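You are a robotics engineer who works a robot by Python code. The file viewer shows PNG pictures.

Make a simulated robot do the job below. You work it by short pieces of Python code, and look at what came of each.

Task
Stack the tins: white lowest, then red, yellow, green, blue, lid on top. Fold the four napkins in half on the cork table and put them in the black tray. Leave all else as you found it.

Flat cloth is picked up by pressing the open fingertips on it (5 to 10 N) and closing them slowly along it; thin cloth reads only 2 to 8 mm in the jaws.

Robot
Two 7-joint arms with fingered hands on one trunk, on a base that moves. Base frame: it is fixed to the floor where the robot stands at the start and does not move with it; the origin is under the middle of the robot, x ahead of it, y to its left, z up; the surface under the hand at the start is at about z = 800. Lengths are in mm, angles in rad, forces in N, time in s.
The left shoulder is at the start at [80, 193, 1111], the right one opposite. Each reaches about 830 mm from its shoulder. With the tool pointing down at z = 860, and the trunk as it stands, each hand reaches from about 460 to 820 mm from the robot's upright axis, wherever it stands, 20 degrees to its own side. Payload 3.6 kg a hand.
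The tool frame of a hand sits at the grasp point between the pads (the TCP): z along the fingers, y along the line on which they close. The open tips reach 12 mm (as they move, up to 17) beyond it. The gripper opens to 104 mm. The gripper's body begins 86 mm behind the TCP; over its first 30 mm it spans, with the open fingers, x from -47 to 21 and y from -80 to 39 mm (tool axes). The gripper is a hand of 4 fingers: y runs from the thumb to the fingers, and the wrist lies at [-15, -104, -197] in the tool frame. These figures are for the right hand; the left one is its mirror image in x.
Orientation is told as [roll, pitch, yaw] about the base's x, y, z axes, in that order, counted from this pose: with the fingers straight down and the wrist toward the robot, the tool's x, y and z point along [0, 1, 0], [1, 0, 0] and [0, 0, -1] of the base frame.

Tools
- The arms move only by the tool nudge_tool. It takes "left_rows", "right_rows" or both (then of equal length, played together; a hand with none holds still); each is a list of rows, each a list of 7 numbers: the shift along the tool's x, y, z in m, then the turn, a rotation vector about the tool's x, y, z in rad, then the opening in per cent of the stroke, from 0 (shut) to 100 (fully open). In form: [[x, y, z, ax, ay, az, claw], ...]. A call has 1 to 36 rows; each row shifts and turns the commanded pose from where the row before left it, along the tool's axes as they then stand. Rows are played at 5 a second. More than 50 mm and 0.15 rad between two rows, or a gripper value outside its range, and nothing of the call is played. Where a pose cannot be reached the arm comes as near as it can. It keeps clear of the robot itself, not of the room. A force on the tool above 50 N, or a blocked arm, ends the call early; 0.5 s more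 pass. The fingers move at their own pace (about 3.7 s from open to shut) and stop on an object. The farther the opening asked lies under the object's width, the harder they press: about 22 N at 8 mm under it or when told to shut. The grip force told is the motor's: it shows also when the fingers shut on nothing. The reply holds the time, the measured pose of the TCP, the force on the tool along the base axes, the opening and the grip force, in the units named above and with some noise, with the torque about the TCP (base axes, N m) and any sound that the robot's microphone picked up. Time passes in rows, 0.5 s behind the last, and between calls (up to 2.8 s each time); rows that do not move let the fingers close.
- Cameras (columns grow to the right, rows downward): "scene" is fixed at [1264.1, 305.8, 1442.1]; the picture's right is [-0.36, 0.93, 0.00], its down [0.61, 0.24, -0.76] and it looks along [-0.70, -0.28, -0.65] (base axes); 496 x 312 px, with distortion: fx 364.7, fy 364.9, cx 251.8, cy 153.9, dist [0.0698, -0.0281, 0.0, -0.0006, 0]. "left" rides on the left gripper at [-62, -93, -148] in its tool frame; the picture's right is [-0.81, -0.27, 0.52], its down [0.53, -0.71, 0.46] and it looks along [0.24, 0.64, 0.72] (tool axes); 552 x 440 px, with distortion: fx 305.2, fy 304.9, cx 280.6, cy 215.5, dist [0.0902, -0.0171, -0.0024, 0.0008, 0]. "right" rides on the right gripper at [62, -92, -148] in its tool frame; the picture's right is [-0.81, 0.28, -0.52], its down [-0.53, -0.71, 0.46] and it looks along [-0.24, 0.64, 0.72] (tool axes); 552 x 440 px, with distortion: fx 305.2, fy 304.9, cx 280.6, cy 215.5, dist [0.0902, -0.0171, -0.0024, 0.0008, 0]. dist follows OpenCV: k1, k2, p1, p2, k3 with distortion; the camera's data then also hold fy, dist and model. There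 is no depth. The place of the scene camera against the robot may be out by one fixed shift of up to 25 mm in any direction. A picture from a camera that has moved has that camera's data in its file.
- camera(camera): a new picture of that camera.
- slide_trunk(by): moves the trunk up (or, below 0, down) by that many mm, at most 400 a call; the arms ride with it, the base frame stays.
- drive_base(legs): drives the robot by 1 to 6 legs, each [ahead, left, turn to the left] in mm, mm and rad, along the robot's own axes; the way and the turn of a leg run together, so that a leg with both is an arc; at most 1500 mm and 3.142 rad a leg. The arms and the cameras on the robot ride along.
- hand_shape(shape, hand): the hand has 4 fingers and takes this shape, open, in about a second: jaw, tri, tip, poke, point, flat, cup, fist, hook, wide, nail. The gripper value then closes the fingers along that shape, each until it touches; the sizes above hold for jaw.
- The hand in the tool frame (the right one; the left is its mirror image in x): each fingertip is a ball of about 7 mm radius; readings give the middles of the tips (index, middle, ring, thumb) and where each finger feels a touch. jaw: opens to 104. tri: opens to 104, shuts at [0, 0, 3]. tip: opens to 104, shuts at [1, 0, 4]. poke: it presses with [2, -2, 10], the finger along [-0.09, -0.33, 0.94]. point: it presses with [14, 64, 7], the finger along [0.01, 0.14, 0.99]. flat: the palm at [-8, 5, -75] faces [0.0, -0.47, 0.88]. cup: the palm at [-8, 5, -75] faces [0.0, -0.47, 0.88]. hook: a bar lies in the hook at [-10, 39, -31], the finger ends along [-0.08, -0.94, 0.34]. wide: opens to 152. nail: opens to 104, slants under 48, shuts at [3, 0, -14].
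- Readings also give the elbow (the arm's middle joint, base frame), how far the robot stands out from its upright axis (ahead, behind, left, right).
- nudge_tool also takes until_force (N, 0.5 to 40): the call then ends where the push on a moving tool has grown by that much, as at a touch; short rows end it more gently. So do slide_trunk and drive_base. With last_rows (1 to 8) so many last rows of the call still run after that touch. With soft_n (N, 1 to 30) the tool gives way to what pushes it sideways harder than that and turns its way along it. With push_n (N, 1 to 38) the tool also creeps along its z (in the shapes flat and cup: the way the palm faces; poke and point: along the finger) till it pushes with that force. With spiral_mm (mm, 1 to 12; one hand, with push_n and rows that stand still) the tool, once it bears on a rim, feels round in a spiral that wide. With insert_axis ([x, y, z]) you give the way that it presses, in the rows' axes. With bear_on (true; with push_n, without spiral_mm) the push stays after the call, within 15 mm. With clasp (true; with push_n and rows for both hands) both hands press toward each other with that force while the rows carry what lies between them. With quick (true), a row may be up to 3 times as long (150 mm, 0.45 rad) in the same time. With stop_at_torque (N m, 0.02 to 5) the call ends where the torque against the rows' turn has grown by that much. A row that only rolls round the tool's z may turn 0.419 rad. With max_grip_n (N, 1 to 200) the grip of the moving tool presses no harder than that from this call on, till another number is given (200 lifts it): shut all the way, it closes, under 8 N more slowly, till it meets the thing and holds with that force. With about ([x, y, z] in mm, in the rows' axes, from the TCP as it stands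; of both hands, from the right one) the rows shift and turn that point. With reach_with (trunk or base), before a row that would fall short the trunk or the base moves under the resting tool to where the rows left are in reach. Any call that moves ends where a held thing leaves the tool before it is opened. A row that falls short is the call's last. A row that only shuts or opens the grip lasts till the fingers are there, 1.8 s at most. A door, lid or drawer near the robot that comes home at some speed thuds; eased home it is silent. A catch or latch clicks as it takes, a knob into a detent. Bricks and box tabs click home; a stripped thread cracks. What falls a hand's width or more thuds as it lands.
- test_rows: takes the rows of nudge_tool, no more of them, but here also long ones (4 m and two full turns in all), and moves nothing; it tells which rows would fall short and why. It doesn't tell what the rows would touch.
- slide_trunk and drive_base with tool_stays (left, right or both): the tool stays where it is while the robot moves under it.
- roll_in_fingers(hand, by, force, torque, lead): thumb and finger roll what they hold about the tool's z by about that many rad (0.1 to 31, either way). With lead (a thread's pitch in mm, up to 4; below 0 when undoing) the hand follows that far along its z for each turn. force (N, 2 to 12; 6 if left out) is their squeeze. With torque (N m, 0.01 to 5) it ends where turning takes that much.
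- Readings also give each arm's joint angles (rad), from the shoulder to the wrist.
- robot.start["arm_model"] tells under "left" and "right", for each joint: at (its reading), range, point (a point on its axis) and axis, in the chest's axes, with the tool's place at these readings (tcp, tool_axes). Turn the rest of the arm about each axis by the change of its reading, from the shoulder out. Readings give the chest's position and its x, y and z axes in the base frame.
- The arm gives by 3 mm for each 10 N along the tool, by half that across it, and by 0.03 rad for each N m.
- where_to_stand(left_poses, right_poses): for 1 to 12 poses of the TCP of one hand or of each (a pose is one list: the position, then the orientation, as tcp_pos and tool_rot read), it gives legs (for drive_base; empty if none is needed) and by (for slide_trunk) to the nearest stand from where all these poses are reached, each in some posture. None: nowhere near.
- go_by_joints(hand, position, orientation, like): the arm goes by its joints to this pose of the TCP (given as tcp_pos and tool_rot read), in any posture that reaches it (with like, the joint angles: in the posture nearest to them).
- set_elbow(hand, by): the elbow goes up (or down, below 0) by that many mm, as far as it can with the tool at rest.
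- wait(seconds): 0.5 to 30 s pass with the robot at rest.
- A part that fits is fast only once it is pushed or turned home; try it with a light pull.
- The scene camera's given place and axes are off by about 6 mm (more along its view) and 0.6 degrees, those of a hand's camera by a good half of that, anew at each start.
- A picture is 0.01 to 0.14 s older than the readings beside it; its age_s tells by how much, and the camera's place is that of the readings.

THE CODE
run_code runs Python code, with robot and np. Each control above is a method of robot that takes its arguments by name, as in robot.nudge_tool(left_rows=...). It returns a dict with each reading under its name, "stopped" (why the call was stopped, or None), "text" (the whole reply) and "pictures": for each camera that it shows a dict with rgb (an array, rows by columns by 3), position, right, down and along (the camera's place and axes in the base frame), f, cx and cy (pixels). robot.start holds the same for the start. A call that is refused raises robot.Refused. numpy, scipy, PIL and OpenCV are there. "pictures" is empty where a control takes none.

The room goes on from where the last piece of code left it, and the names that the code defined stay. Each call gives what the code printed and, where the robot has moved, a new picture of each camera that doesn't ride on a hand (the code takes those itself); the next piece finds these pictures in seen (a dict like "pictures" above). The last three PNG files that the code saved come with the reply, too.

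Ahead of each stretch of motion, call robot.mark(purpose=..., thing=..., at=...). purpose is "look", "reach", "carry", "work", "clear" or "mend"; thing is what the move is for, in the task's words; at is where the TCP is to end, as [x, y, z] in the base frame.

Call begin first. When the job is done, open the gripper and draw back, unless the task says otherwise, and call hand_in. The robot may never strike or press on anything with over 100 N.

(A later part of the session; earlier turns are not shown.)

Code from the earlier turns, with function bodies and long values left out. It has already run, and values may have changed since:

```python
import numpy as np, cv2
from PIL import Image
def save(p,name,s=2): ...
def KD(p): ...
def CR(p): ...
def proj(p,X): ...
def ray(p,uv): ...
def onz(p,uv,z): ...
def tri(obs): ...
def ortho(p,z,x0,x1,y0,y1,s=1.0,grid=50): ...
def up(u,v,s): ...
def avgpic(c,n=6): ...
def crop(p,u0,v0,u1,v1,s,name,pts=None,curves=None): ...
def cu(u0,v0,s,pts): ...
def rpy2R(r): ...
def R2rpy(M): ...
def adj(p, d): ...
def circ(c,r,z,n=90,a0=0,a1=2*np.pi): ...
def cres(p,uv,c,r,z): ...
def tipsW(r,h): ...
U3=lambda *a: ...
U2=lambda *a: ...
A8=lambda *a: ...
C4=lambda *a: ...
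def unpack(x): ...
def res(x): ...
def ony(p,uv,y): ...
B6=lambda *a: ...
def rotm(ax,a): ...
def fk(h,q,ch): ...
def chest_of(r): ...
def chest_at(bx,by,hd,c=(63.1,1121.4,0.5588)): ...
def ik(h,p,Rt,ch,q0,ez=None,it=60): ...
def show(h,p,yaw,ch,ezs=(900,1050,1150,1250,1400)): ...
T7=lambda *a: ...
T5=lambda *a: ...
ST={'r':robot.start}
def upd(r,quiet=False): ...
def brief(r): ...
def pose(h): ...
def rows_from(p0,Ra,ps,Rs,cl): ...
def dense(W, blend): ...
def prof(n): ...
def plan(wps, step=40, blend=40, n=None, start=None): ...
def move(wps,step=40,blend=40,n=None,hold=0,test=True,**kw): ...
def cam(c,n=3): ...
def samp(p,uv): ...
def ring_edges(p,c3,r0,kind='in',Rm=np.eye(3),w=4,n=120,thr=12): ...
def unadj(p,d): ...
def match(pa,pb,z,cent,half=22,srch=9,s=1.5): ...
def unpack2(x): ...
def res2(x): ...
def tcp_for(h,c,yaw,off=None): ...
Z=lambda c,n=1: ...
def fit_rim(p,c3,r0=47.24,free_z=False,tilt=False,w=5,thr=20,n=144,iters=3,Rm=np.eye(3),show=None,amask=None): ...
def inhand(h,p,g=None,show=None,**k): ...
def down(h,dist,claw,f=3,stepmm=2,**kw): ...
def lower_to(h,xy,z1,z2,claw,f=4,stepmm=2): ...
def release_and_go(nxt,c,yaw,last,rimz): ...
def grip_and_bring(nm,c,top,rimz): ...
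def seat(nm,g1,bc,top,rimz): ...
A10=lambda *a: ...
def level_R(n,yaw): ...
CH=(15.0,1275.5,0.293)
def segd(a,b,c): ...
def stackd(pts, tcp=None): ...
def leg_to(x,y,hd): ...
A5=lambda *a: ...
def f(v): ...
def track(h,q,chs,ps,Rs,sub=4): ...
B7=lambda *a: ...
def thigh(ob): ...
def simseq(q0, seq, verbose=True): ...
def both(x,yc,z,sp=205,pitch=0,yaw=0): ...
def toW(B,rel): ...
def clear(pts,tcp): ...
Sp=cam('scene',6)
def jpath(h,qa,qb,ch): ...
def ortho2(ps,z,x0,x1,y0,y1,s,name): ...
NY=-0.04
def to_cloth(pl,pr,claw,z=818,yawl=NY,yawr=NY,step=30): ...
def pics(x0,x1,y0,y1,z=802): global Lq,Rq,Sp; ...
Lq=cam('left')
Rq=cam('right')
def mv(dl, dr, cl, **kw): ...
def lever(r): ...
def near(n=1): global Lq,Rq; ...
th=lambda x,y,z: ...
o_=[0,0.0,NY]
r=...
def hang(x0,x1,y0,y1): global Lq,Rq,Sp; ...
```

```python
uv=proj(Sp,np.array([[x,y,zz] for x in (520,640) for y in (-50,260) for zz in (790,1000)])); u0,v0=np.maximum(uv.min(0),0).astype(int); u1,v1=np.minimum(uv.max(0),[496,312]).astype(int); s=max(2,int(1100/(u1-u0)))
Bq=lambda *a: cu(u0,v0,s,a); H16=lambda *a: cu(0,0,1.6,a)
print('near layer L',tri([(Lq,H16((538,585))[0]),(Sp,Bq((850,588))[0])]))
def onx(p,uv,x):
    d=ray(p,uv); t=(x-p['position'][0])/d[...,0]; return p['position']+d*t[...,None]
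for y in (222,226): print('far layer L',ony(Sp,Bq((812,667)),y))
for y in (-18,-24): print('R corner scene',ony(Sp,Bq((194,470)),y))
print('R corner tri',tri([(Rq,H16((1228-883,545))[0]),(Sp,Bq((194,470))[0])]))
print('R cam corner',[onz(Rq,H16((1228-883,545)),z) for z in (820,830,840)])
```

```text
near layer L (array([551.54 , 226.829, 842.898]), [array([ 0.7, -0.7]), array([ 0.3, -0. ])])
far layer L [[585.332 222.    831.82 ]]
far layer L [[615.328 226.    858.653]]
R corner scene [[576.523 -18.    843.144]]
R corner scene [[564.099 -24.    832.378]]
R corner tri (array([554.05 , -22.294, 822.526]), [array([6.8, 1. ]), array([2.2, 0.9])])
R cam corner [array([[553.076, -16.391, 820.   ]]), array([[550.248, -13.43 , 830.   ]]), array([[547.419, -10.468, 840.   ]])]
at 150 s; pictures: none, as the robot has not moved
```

```python
robot.mark(purpose='work',thing='blue napkin',at=[440,202,817])
def pair(pts,sp=192,yaw=NY,claw=0):
    v=np.array([-np.sin(yaw),np.cos(yaw),0])*sp/2; o={'left':[],'right':[]}
    for p in pts:
        pt=p[3] if len(p)>3 else 0; c=np.array(p[:3],float)
        o['left'].append((c+v,[0,pt,yaw],claw)); o['right'].append((c-v,[0,pt,yaw],claw))
    return o
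r=move(pair([(575,102,940),(545,103,920),(455,106,832),(432,107,819)]),step=16,blend=12)
pics(360,680,-60,280)
```

```text
t 153.4 stopped: None | base [28.1, 91.8, -0.001] chest [46.2, 90.6, 1276.5] out [450.0, 260.0, 380.0, 400.0]
  l [435.8, 201.8, 819.5] [0.0, 0.004, -0.04] F [0.3, -0.1, 0.0] w 0.0 g 14.1 elb [107.0, 399.0, 983.0]
  r [428.0, 10.5, 819.0] [-0.002, 0.003, -0.038] F [0.4, 0.1, 0.4] w 0.0 g 13.8 elb [332.0, -239.0, 1180.0]
   + left joints allow a turn about the tool's z of : [4.014, -1.222]
   + right joints allow a turn about the tool's z of : [1.745, -6.283]
at 154 s; pictures: scene, a.png, b.png, c.png
```

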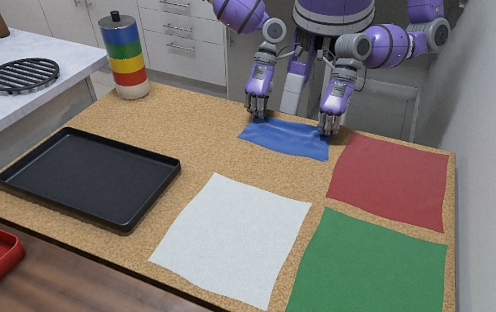

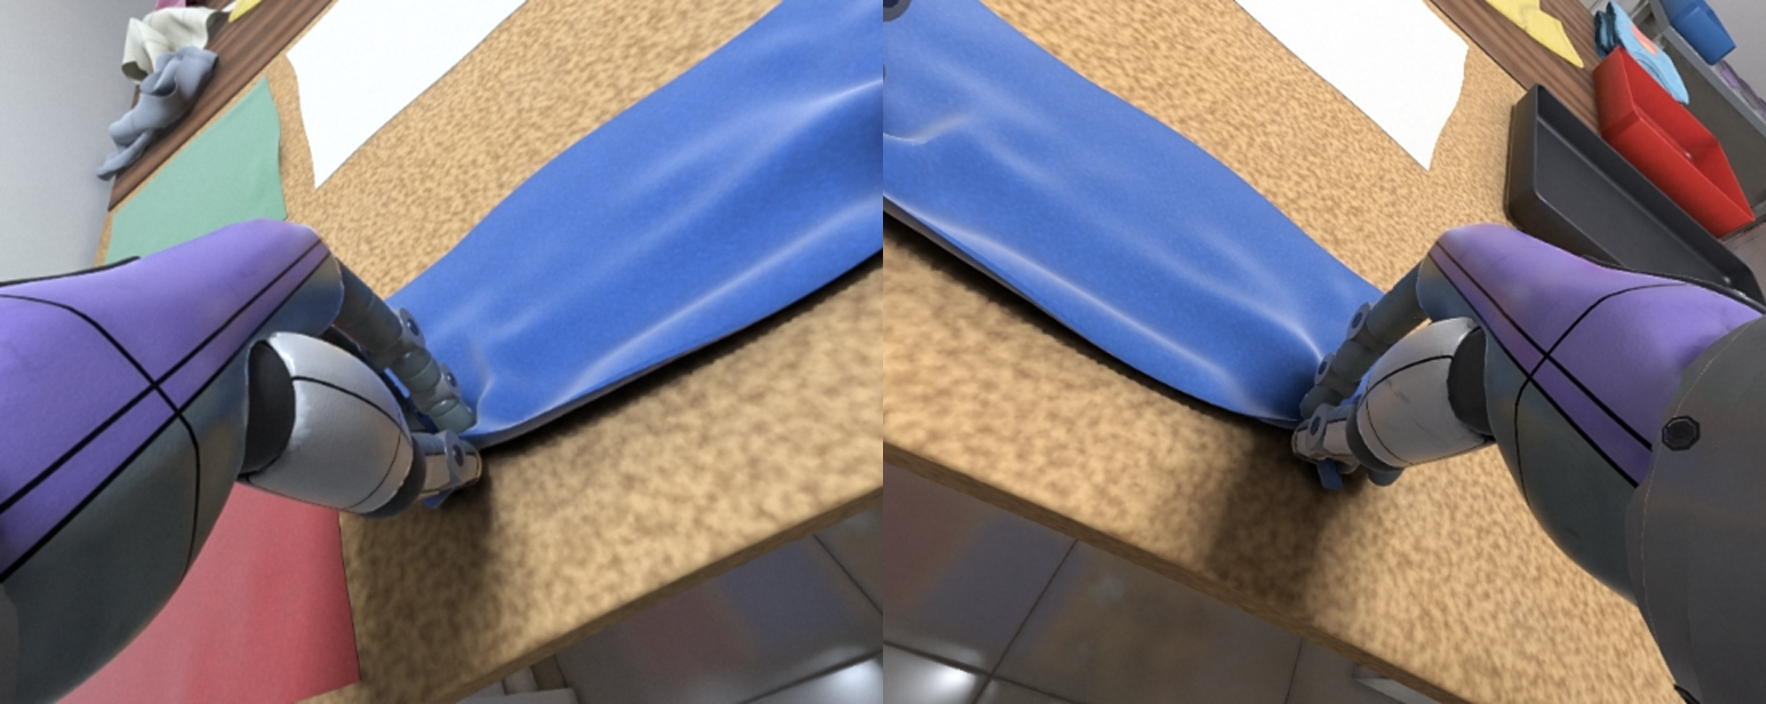

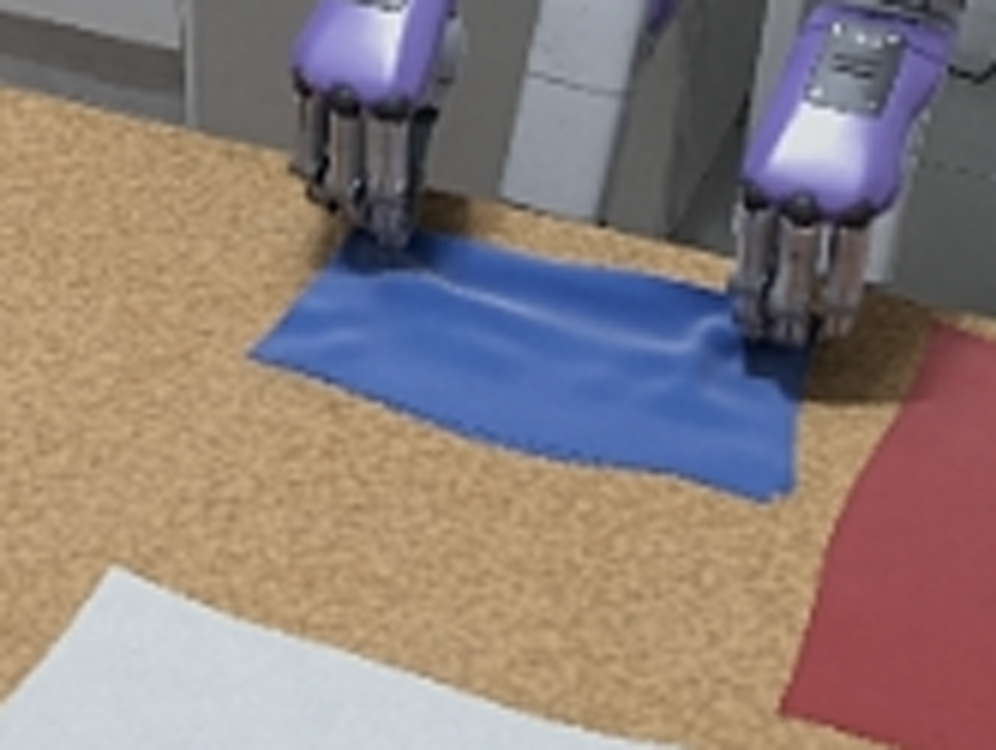

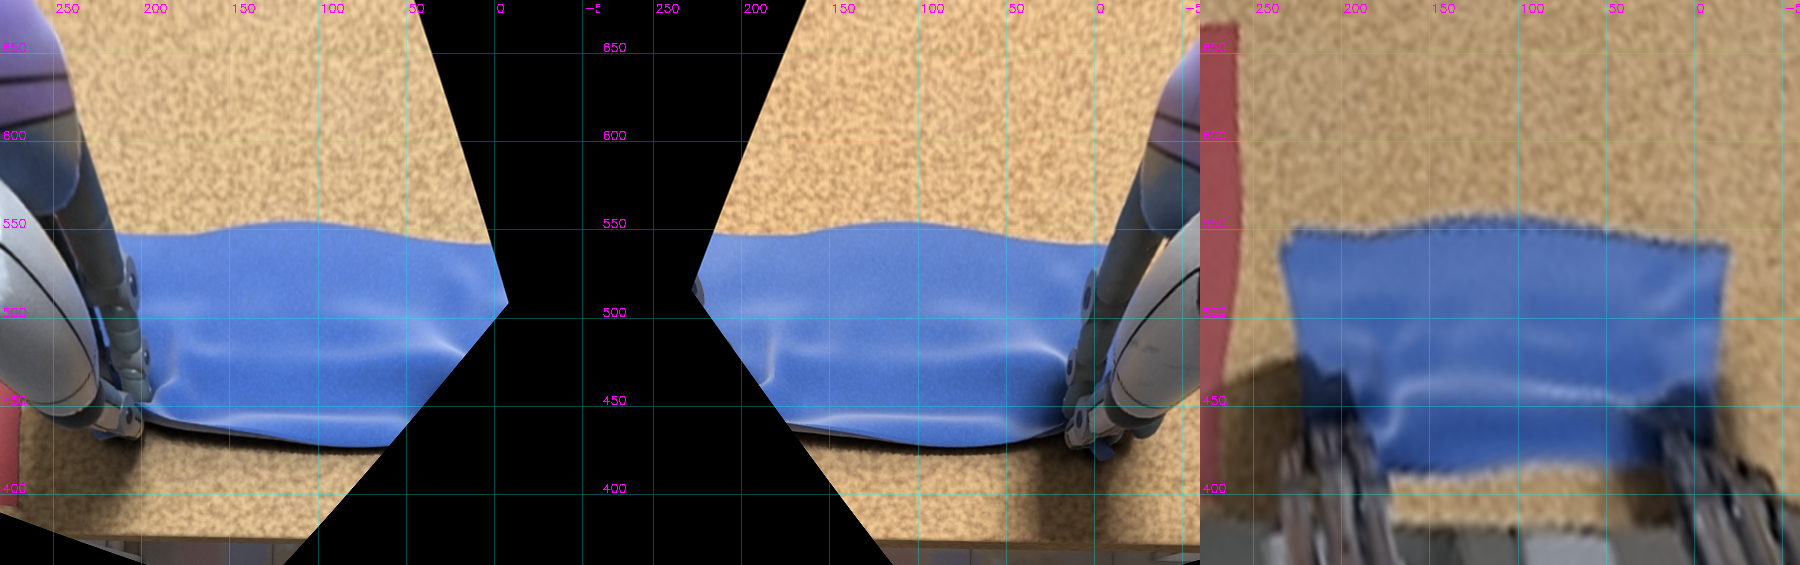

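```python
robot.mark(purpose='clear',thing='blue napkin',at=[437,202,835])
r=upd(robot.nudge_tool(left_rows=Z(36,1),right_rows=Z(36,1)),True)
r=move(pair([(432,107,838)],claw=36),n=3)
pics(360,680,-60,280)
```

```text
t 156.4 stopped: None | base [28.1, 91.8, -0.001] chest [46.2, 90.7, 1276.5] out [470.0, 260.0, 380.0, 410.0]
  l [435.1, 203.0, 837.8] [0.002, -0.003, -0.038] F [0.2, 0.0, -0.1] w 37.4 g 0.0 elb [109.0, 401.0, 984.0]
  r [428.1, 11.3, 837.8] [0.002, -0.004, -0.045] F [-0.1, -0.2, 0.2] w 37.8 g 0.0 elb [332.0, -244.0, 1188.0]
   + left joints allow a turn about the tool's z of : [4.189, -1.222]
   + right joints allow a turn about the tool's z of : [1.571, -6.283]
at 156 s; pictures: scene, a.png, b.png, c.png
```

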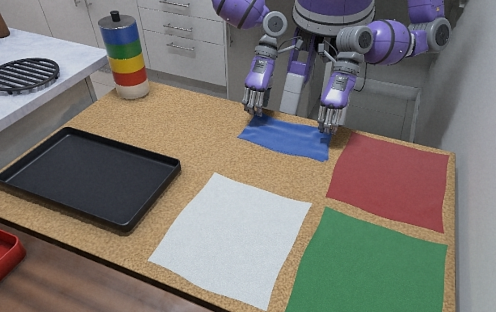

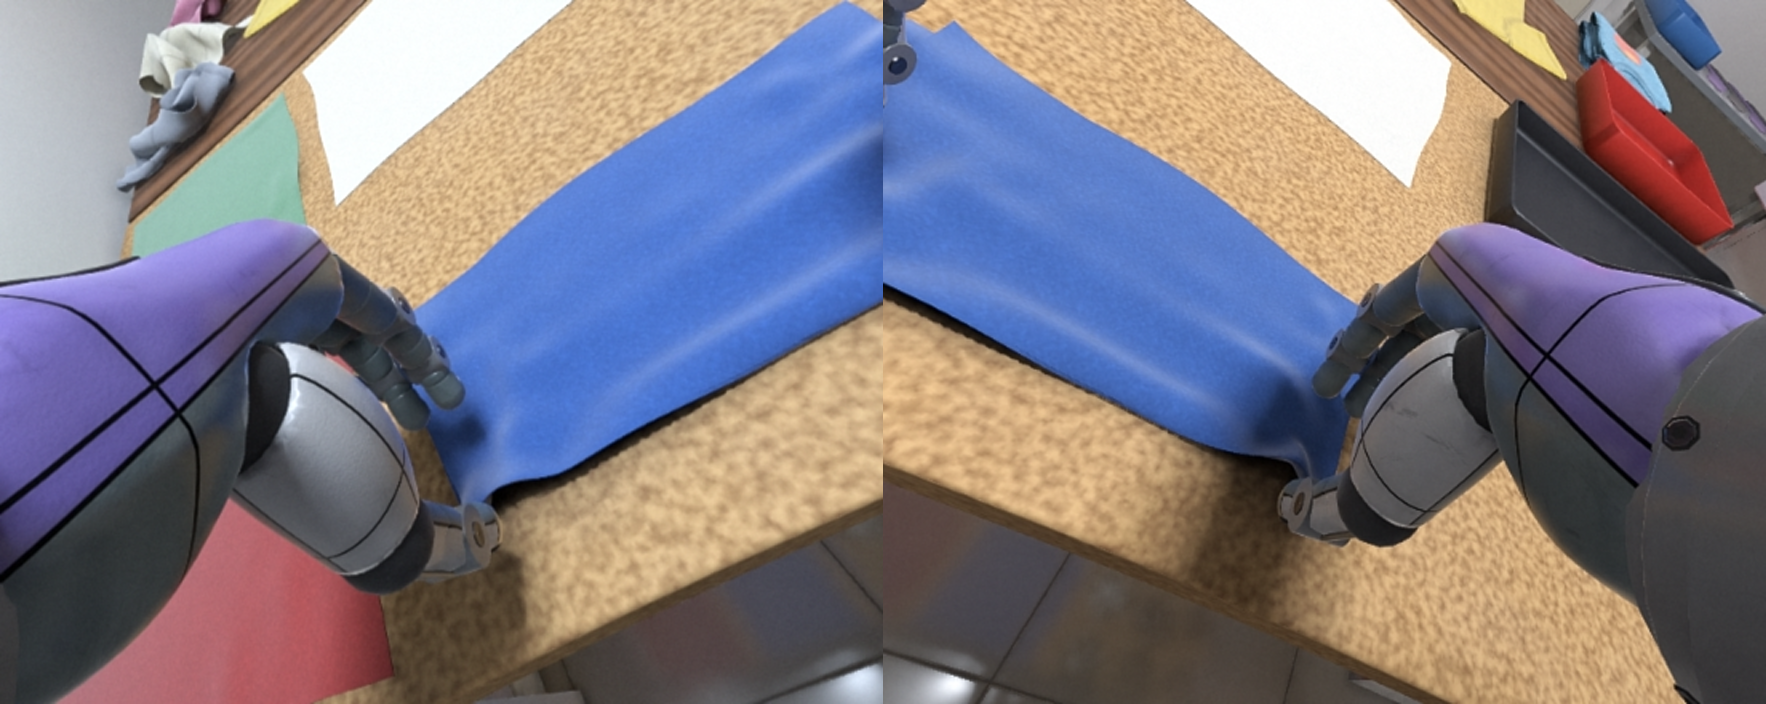

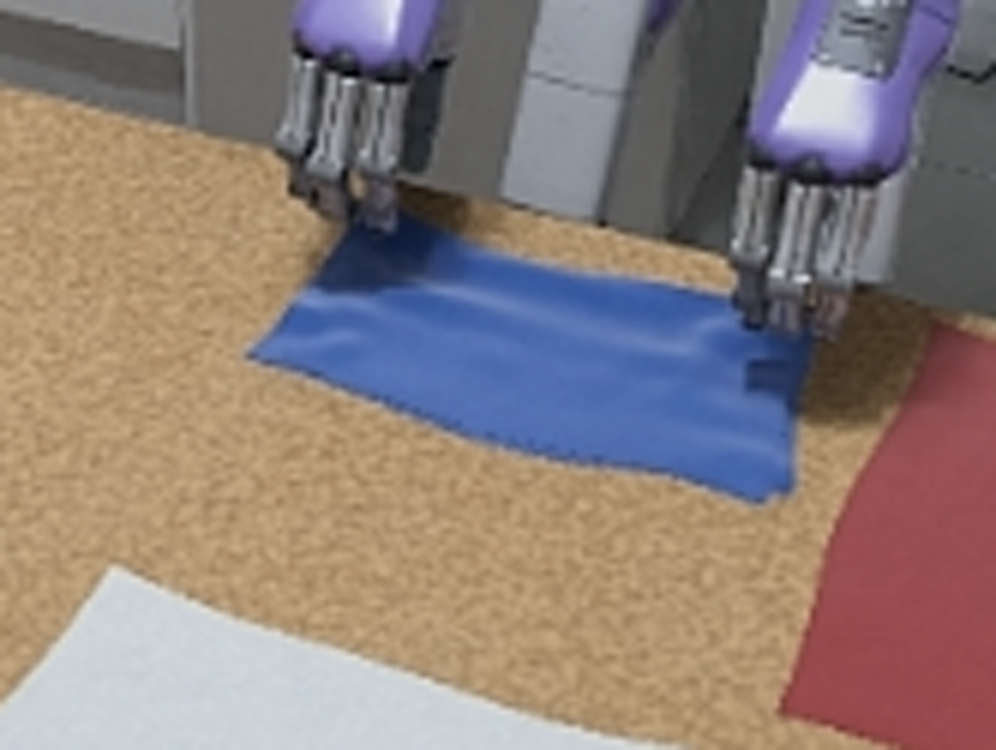

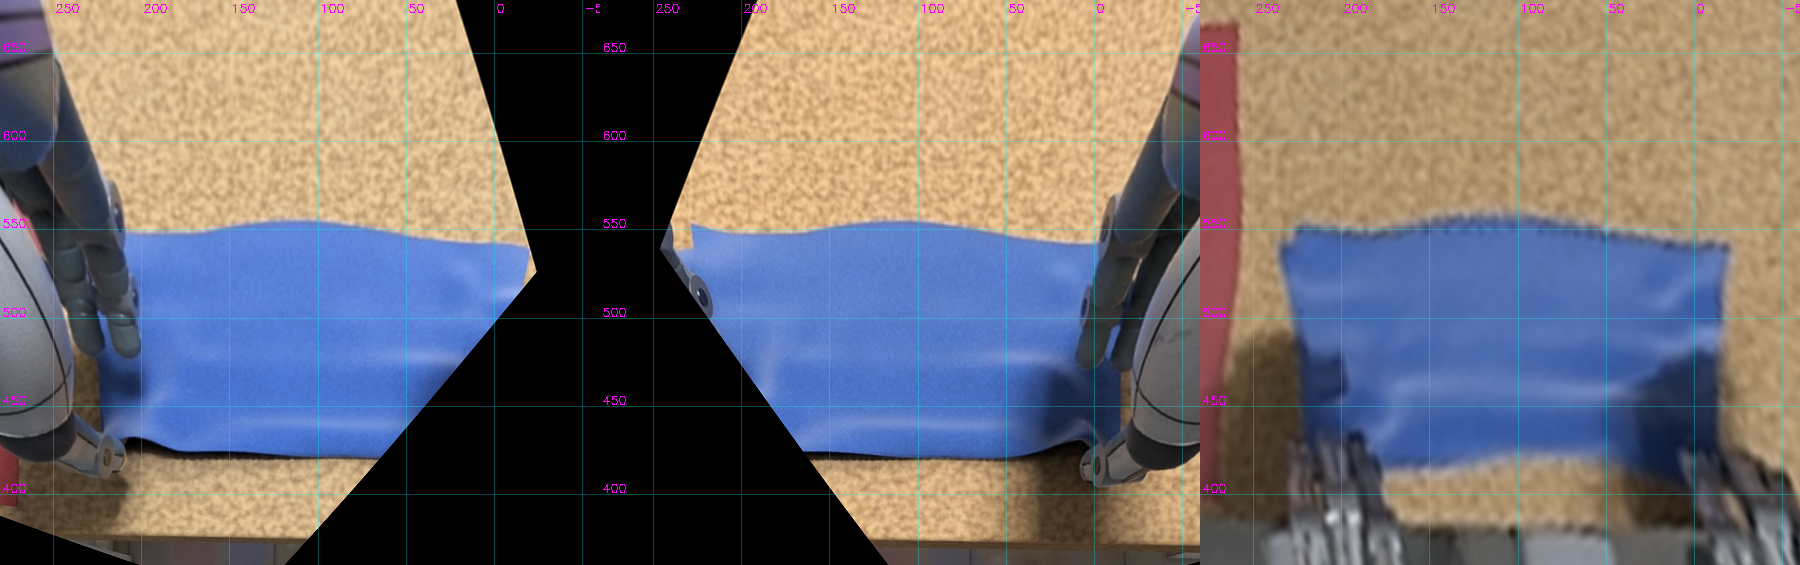

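```python
robot.mark(purpose='reach',thing='blue napkin',at=[443,200,813])
o_=[0,0.0,NY]
r=move({'left':[([443,200,819],o_,34)],'right':[([439,12,819],o_,34)]},n=3)
def pinch(open_,push=6,grip=6,nst=4):
    r=upd(robot.nudge_tool(left_rows=Z(open_,nst),right_rows=Z(open_,nst),push_n=push),True); print(lever(r))
    r=upd(robot.nudge_tool(left_rows=Z(0,1),right_rows=Z(0,1),push_n=push,max_grip_n=grip)); print(lever(r)); print(r['left_fingertips'],r['right_fingertips'])
    near(); return r
r=pinch(34)
```

```text
t 157.4 stopped: None | base [28.1, 91.9, -0.001] chest [46.4, 90.6, 1276.1] out [480.0, 260.0, 380.0, 400.0]
  l [443.8, 200.1, 819.0] [0.002, -0.003, -0.04] F [-0.2, 0.1, 0.2] w 36.0 g 0.1 elb [112.0, 395.0, 981.0]
  r [439.5, 12.4, 818.6] [0.002, -0.004, -0.037] F [-0.1, 0.0, 0.2] w 36.4 g 0.0 elb [334.0, -236.0, 1181.0]
   + left joints allow a turn about the tool's z of : [4.014, -1.047]
   + right joints allow a turn about the tool's z of : [1.745, -6.283]
{'left': (np.float64(7.8), -25), 'right': (np.float64(6.2), -28)}
t 161.0 stopped: None | base [28.1, 91.9, -0.001] chest [46.1, 90.6, 1276.1] out [460.0, 260.0, 380.0, 400.0]
  l [443.6, 199.5, 812.0] [-0.002, 0.002, -0.038] F [-1.4, -0.6, 3.9] w 4.5 g 6.0 elb [111.0, 393.0, 981.0]
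  r [440.2, 12.8, 813.0] [-0.002, 0.0, -0.037] F [1.0, 0.3, 3.5] w 0.0 g 6.0 elb [334.0, -235.0, 1177.0]
   + left joints allow a turn about the tool's z of : [4.014, -1.047]
   + right joints allow a turn about the tool's z of : [1.745, -6.283]
{'left': (np.float64(3.9), 9), 'right': (np.float64(3.5), 12)}
[[-6.4, 11.8, 3.8], [10.8, 3.5, 3.2], [26.7, 4.3, -0.1], [-1.5, -6.0, 2.4]] [[6.2, 4.1, 4.4], [-11.0, 4.1, 4.0], [-27.6, -0.4, 0.3], [-0.1, -9.4, 3.8]]
at 161 s; pictures: scene, a.png
```

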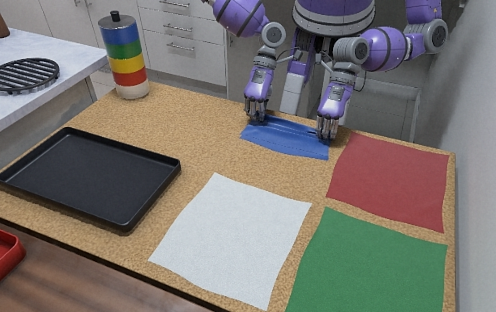

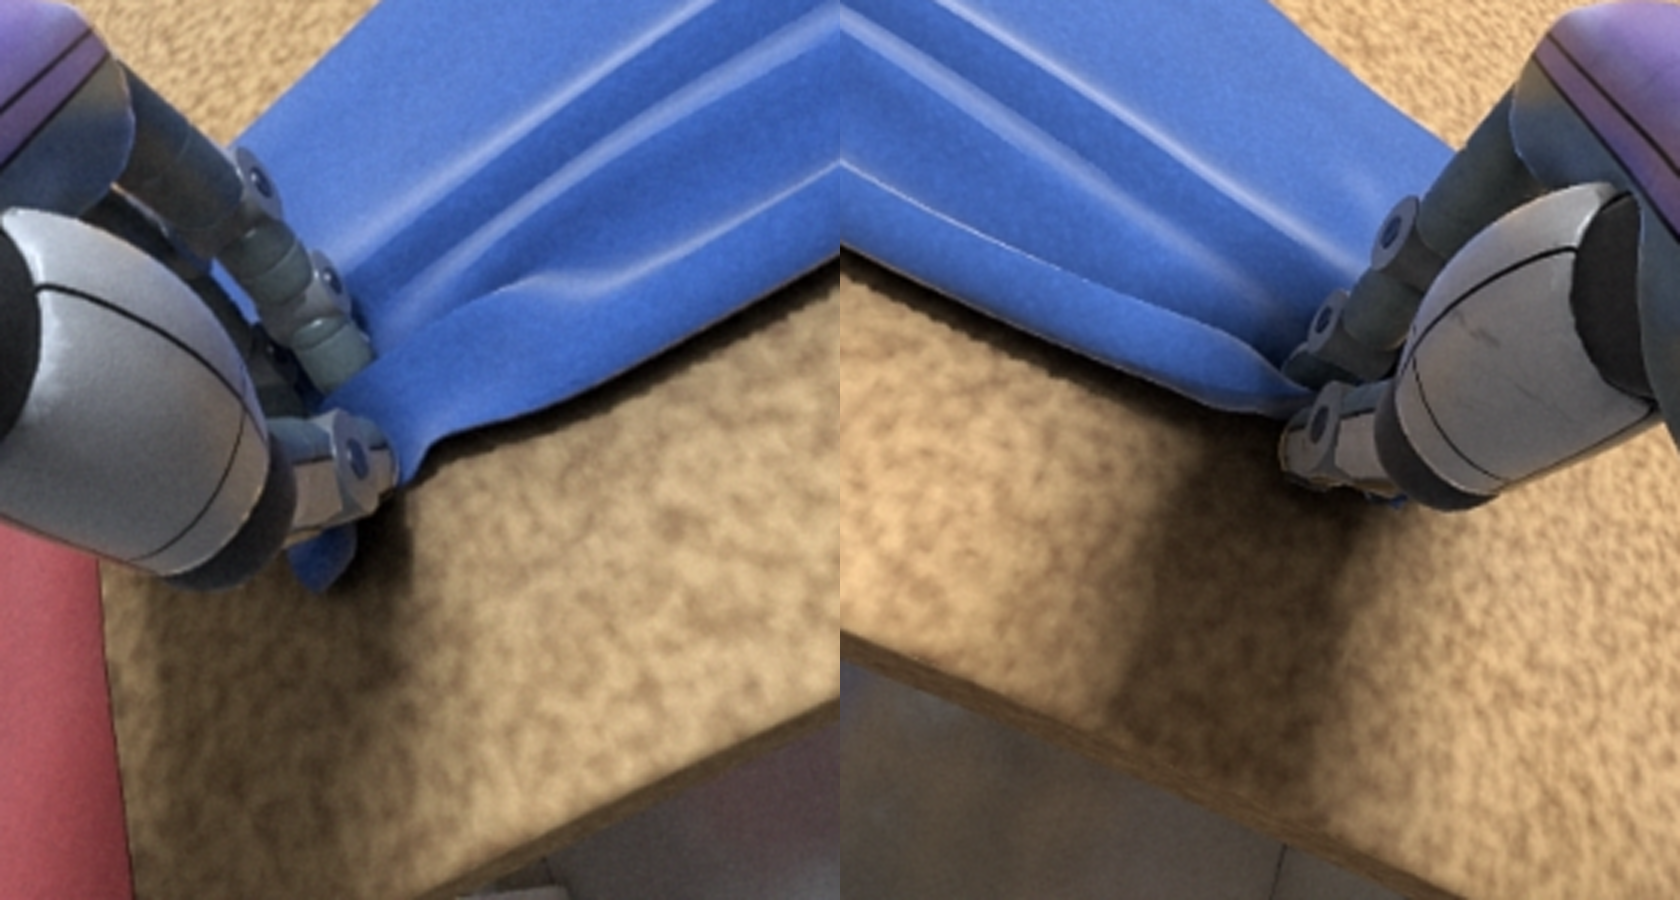

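```python
robot.mark(purpose='carry',thing='blue napkin',at=[752,-160,822])
r=upd(robot.nudge_tool(left_rows=Z(0,1),right_rows=Z(0,1),max_grip_n=12),True)
r=move(pair([(442,106,835),(490,104,915),(520,85,972),(605,-22,978)],sp=187,yaw=-0.025),step=26,blend=30)
hang(540,660,-180,130)
def predict_drive(B):
    r=ST['r']; B0=np.array(r['robot x, y, heading']); out=[]
    for h in ('left','right'):
        cm=1e9;ym=-1e9
        for t in np.linspace(0,1,11):
            Bt=B0+(np.array(B)-B0)*t; tc,Rm,pts,axs=fk(h,np.array(r[h+'_joint angles']),chest_at(*Bt,CH)); cm=min(cm,clear(pts,tc)); ym=max(ym,pts[3][1],pts[5][1])
        print(h,'end',tc.round(),'elbow',pts[3].round(),'stack clearance %.0f ymax %.0f'%(cm,ym))
predict_drive((280,-140,0))
```

```text
t 165.0 stopped: None | base [28.1, 91.9, -0.001] chest [46.1, 90.6, 1276.5] out [620.0, 260.0, 270.0, 480.0]
  l [607.2, 72.5, 975.6] [0.0, 0.0, -0.026] F [-0.1, 0.1, -0.1] w 2.4 g 12.2 elb [312.0, 286.0, 1078.0]
  r [602.4, -117.2, 975.8] [-0.002, 0.003, -0.028] F [-0.1, 0.4, 0.0] w 0.0 g 11.7 elb [302.0, -307.0, 1291.0]
   + left joints allow a turn about the tool's z of : [1.745, -1.222]
   + right joints allow a turn about the tool's z of : [2.094, -0.349]
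left end [ 854. -159.  970.] elbow [ 560.   55. 1075.] stack clearance 331 ymax 286
right end [ 849. -349.  971.] elbow [ 551. -537. 1288.] stack clearance 145 ymax -129
at 166 s; pictures: scene, a.png, b.png
```

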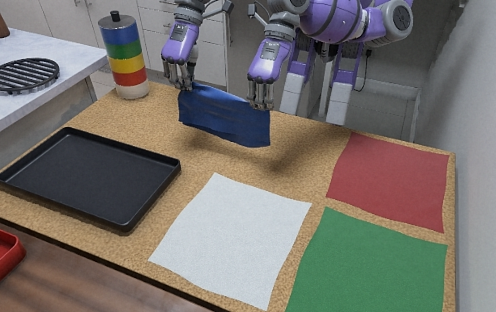

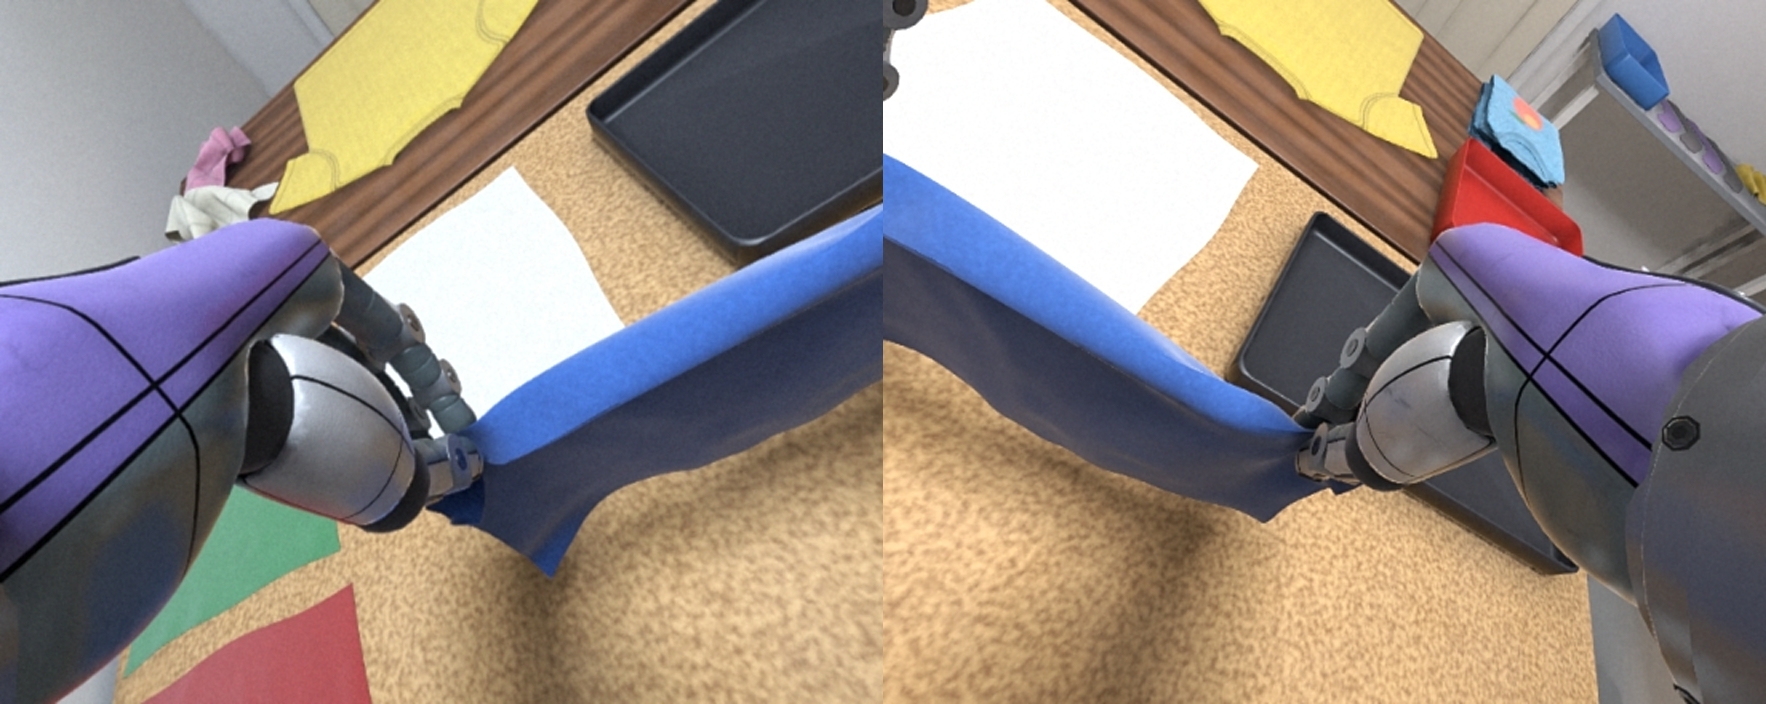

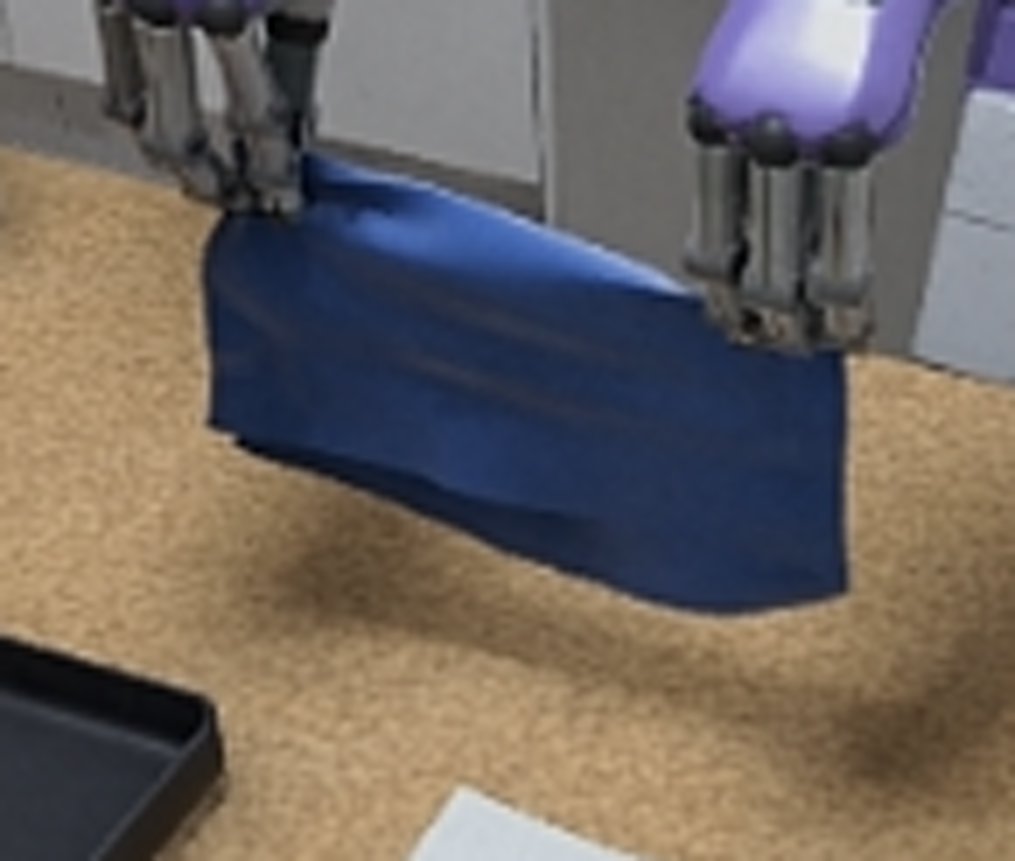

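```python
r=upd(robot.drive_base(legs=[leg_to(290,-143,0)]))
hang(800,920,-420,-80)
ortho2([cam('scene',5)],803,660,970,-500,-60,2.2,'c.png')
def simpath(wps,**k):
    rows,tr=plan(wps,**k); r=ST['r']; ch=chest_of(r)
    for h in tr:
        q=np.array(r[h+'_joint angles']); cm=1e9;ym=-1e9;em=0
        for X in tr[h]:
            q,e,pts=ik(h,X[:3],rpy2R(X[3:6]),ch,q,it=25); cm=min(cm,clear(pts,X[:3])); ym=max(ym,pts[3][1]); em=max(em,e)
        print(h,'end elbow',pts[3].round(),'stack clearance %.0f elbow ymax %.0f err %.1f'%(cm,ym,em))
W=pair([(897,-258,950),(868,-258,926),(778,-257,838),(752,-256,823)],sp=188,yaw=-0.02)
simpath(W,step=16,blend=12)
```

```text
t 169.1 stopped: None | base [290.3, -142.2, -0.001] chest [309.3, -146.3, 1276.5] out [620.0, 260.0, 260.0, 480.0]
  l [870.4, -167.3, 975.5] [0.0, 0.0, -0.031] F [0.1, 0.1, -0.2] w 2.4 g 11.8 elb [576.0, 48.0, 1078.0]
  r [864.0, -356.3, 975.5] [-0.002, 0.003, -0.033] F [0.0, 0.0, 0.2] w 0.0 g 12.0 elb [563.0, -544.0, 1291.0]
left end elbow [476.  85. 997.] stack clearance 241 elbow ymax 85 err 0.0
right end elbow [ 536. -562. 1199.] stack clearance 67 elbow ymax -526 err 0.0
at 171 s; pictures: scene, a.png, b.png, c.png
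```

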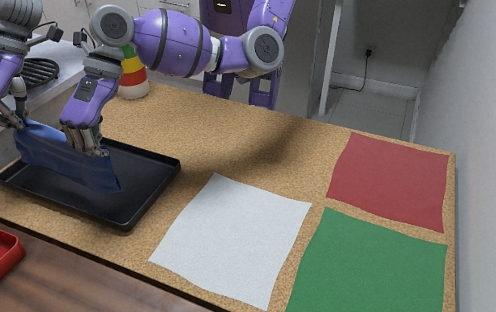

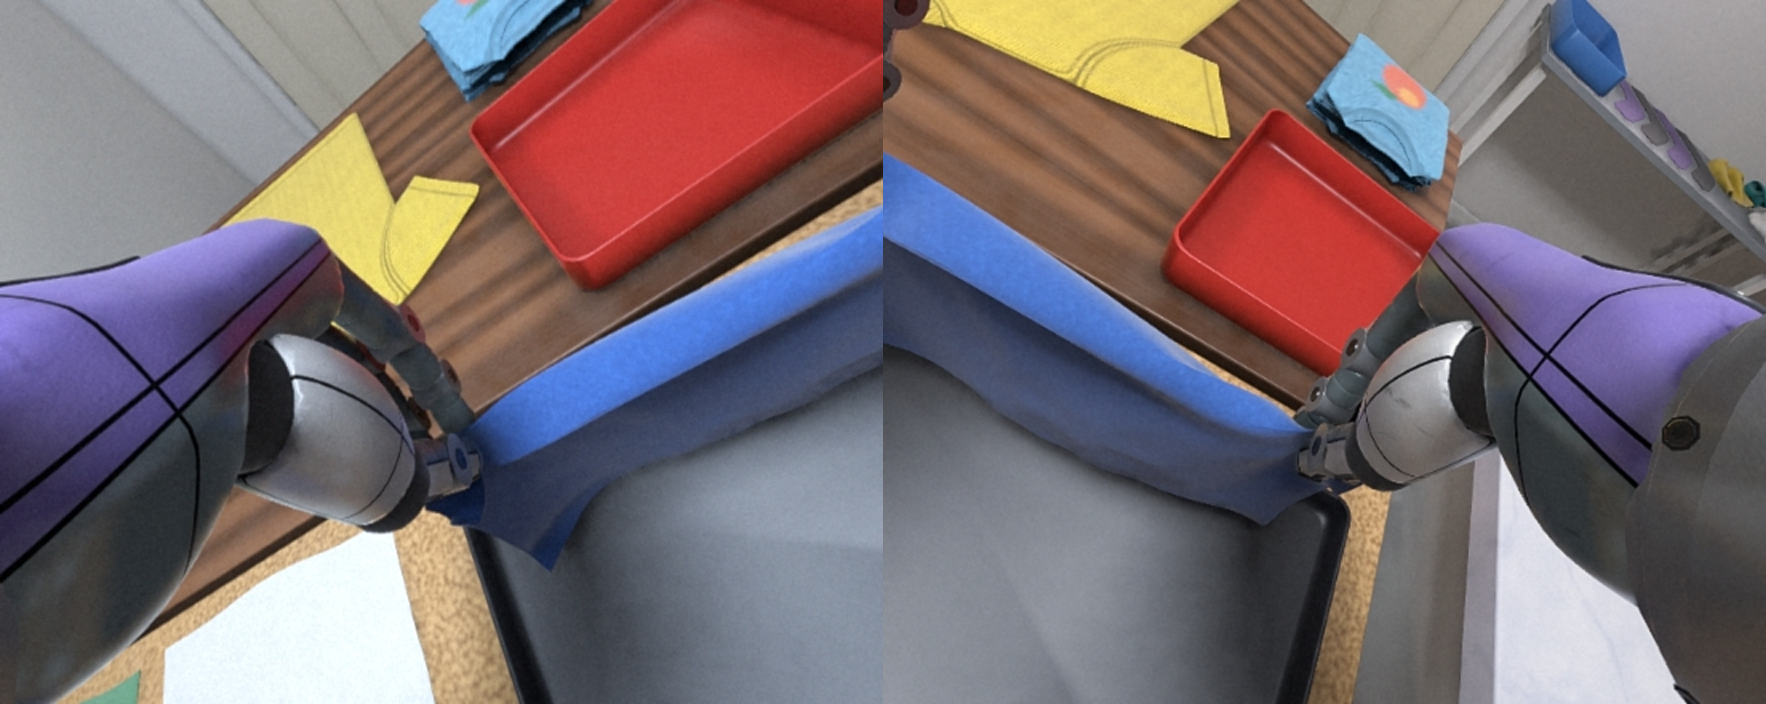

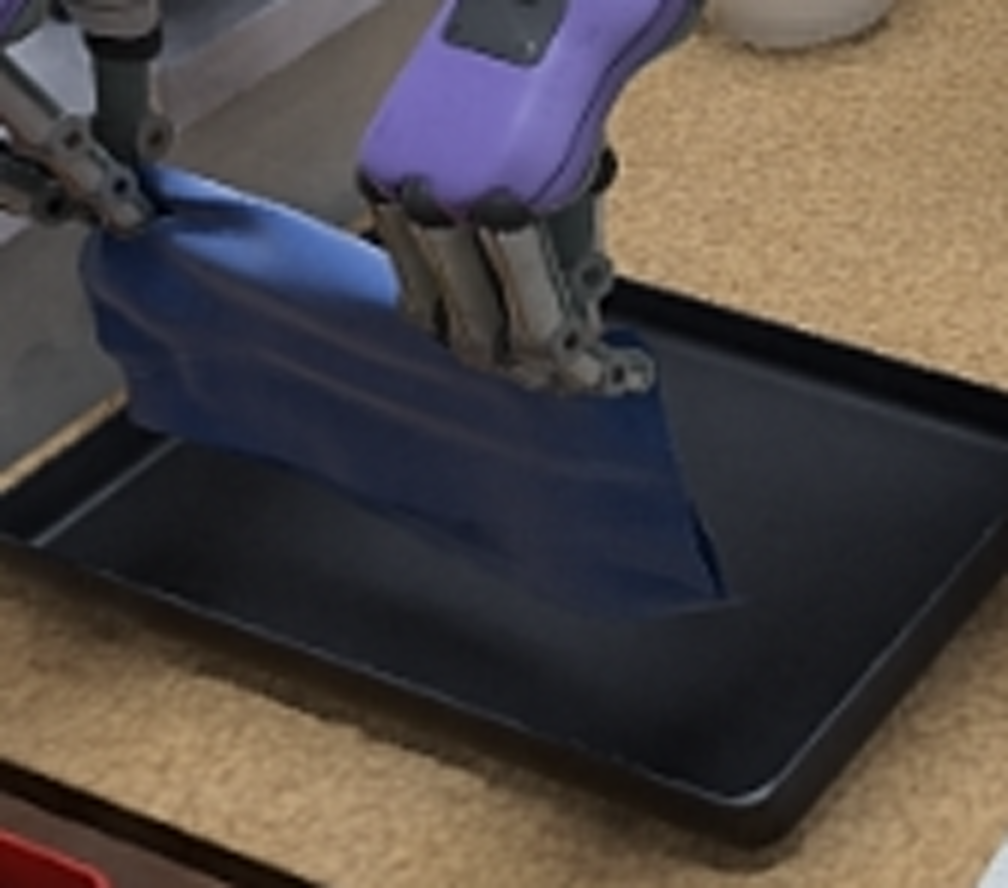

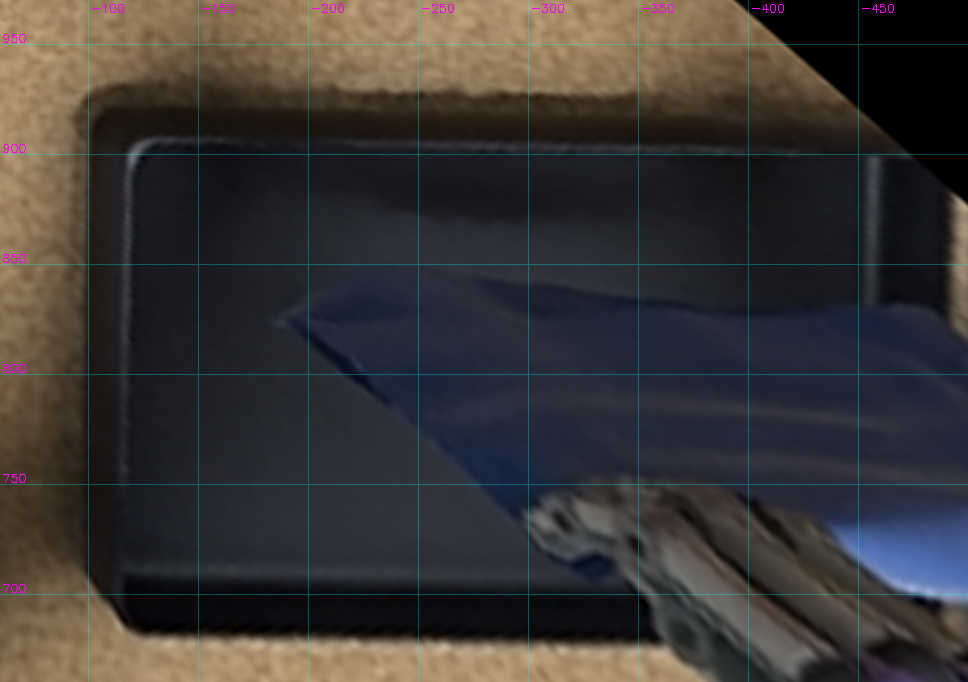

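```python
W=pair([(905,-262,942),(868,-261,921),(776,-259,837),(749,-258,823)],sp=189,yaw=-0.025)
r=move(W,step=16,blend=12)
pics(680,960,-460,-80,z=805)
```

```text
t 174.5 stopped: None | base [290.5, -142.3, -0.001] chest [309.2, -146.1, 1276.3] out [500.0, 260.0, 300.0, 500.0]
  l [751.5, -163.5, 823.0] [-0.002, 0.0, -0.023] F [0.2, -0.1, 0.3] w 2.4 g 11.9 elb [473.0, 84.0, 995.0]
  r [746.6, -351.9, 824.0] [0.002, -0.005, -0.024] F [0.1, 0.3, 0.2] w 0.0 g 12.5 elb [530.0, -566.0, 1196.0]
   + left joints allow a turn about the tool's z of : [2.618, -1.396]
   + right joints allow a turn about the tool's z of : [2.269, -6.109]
at 174 s; pictures: scene, a.png, b.png, c.png
```

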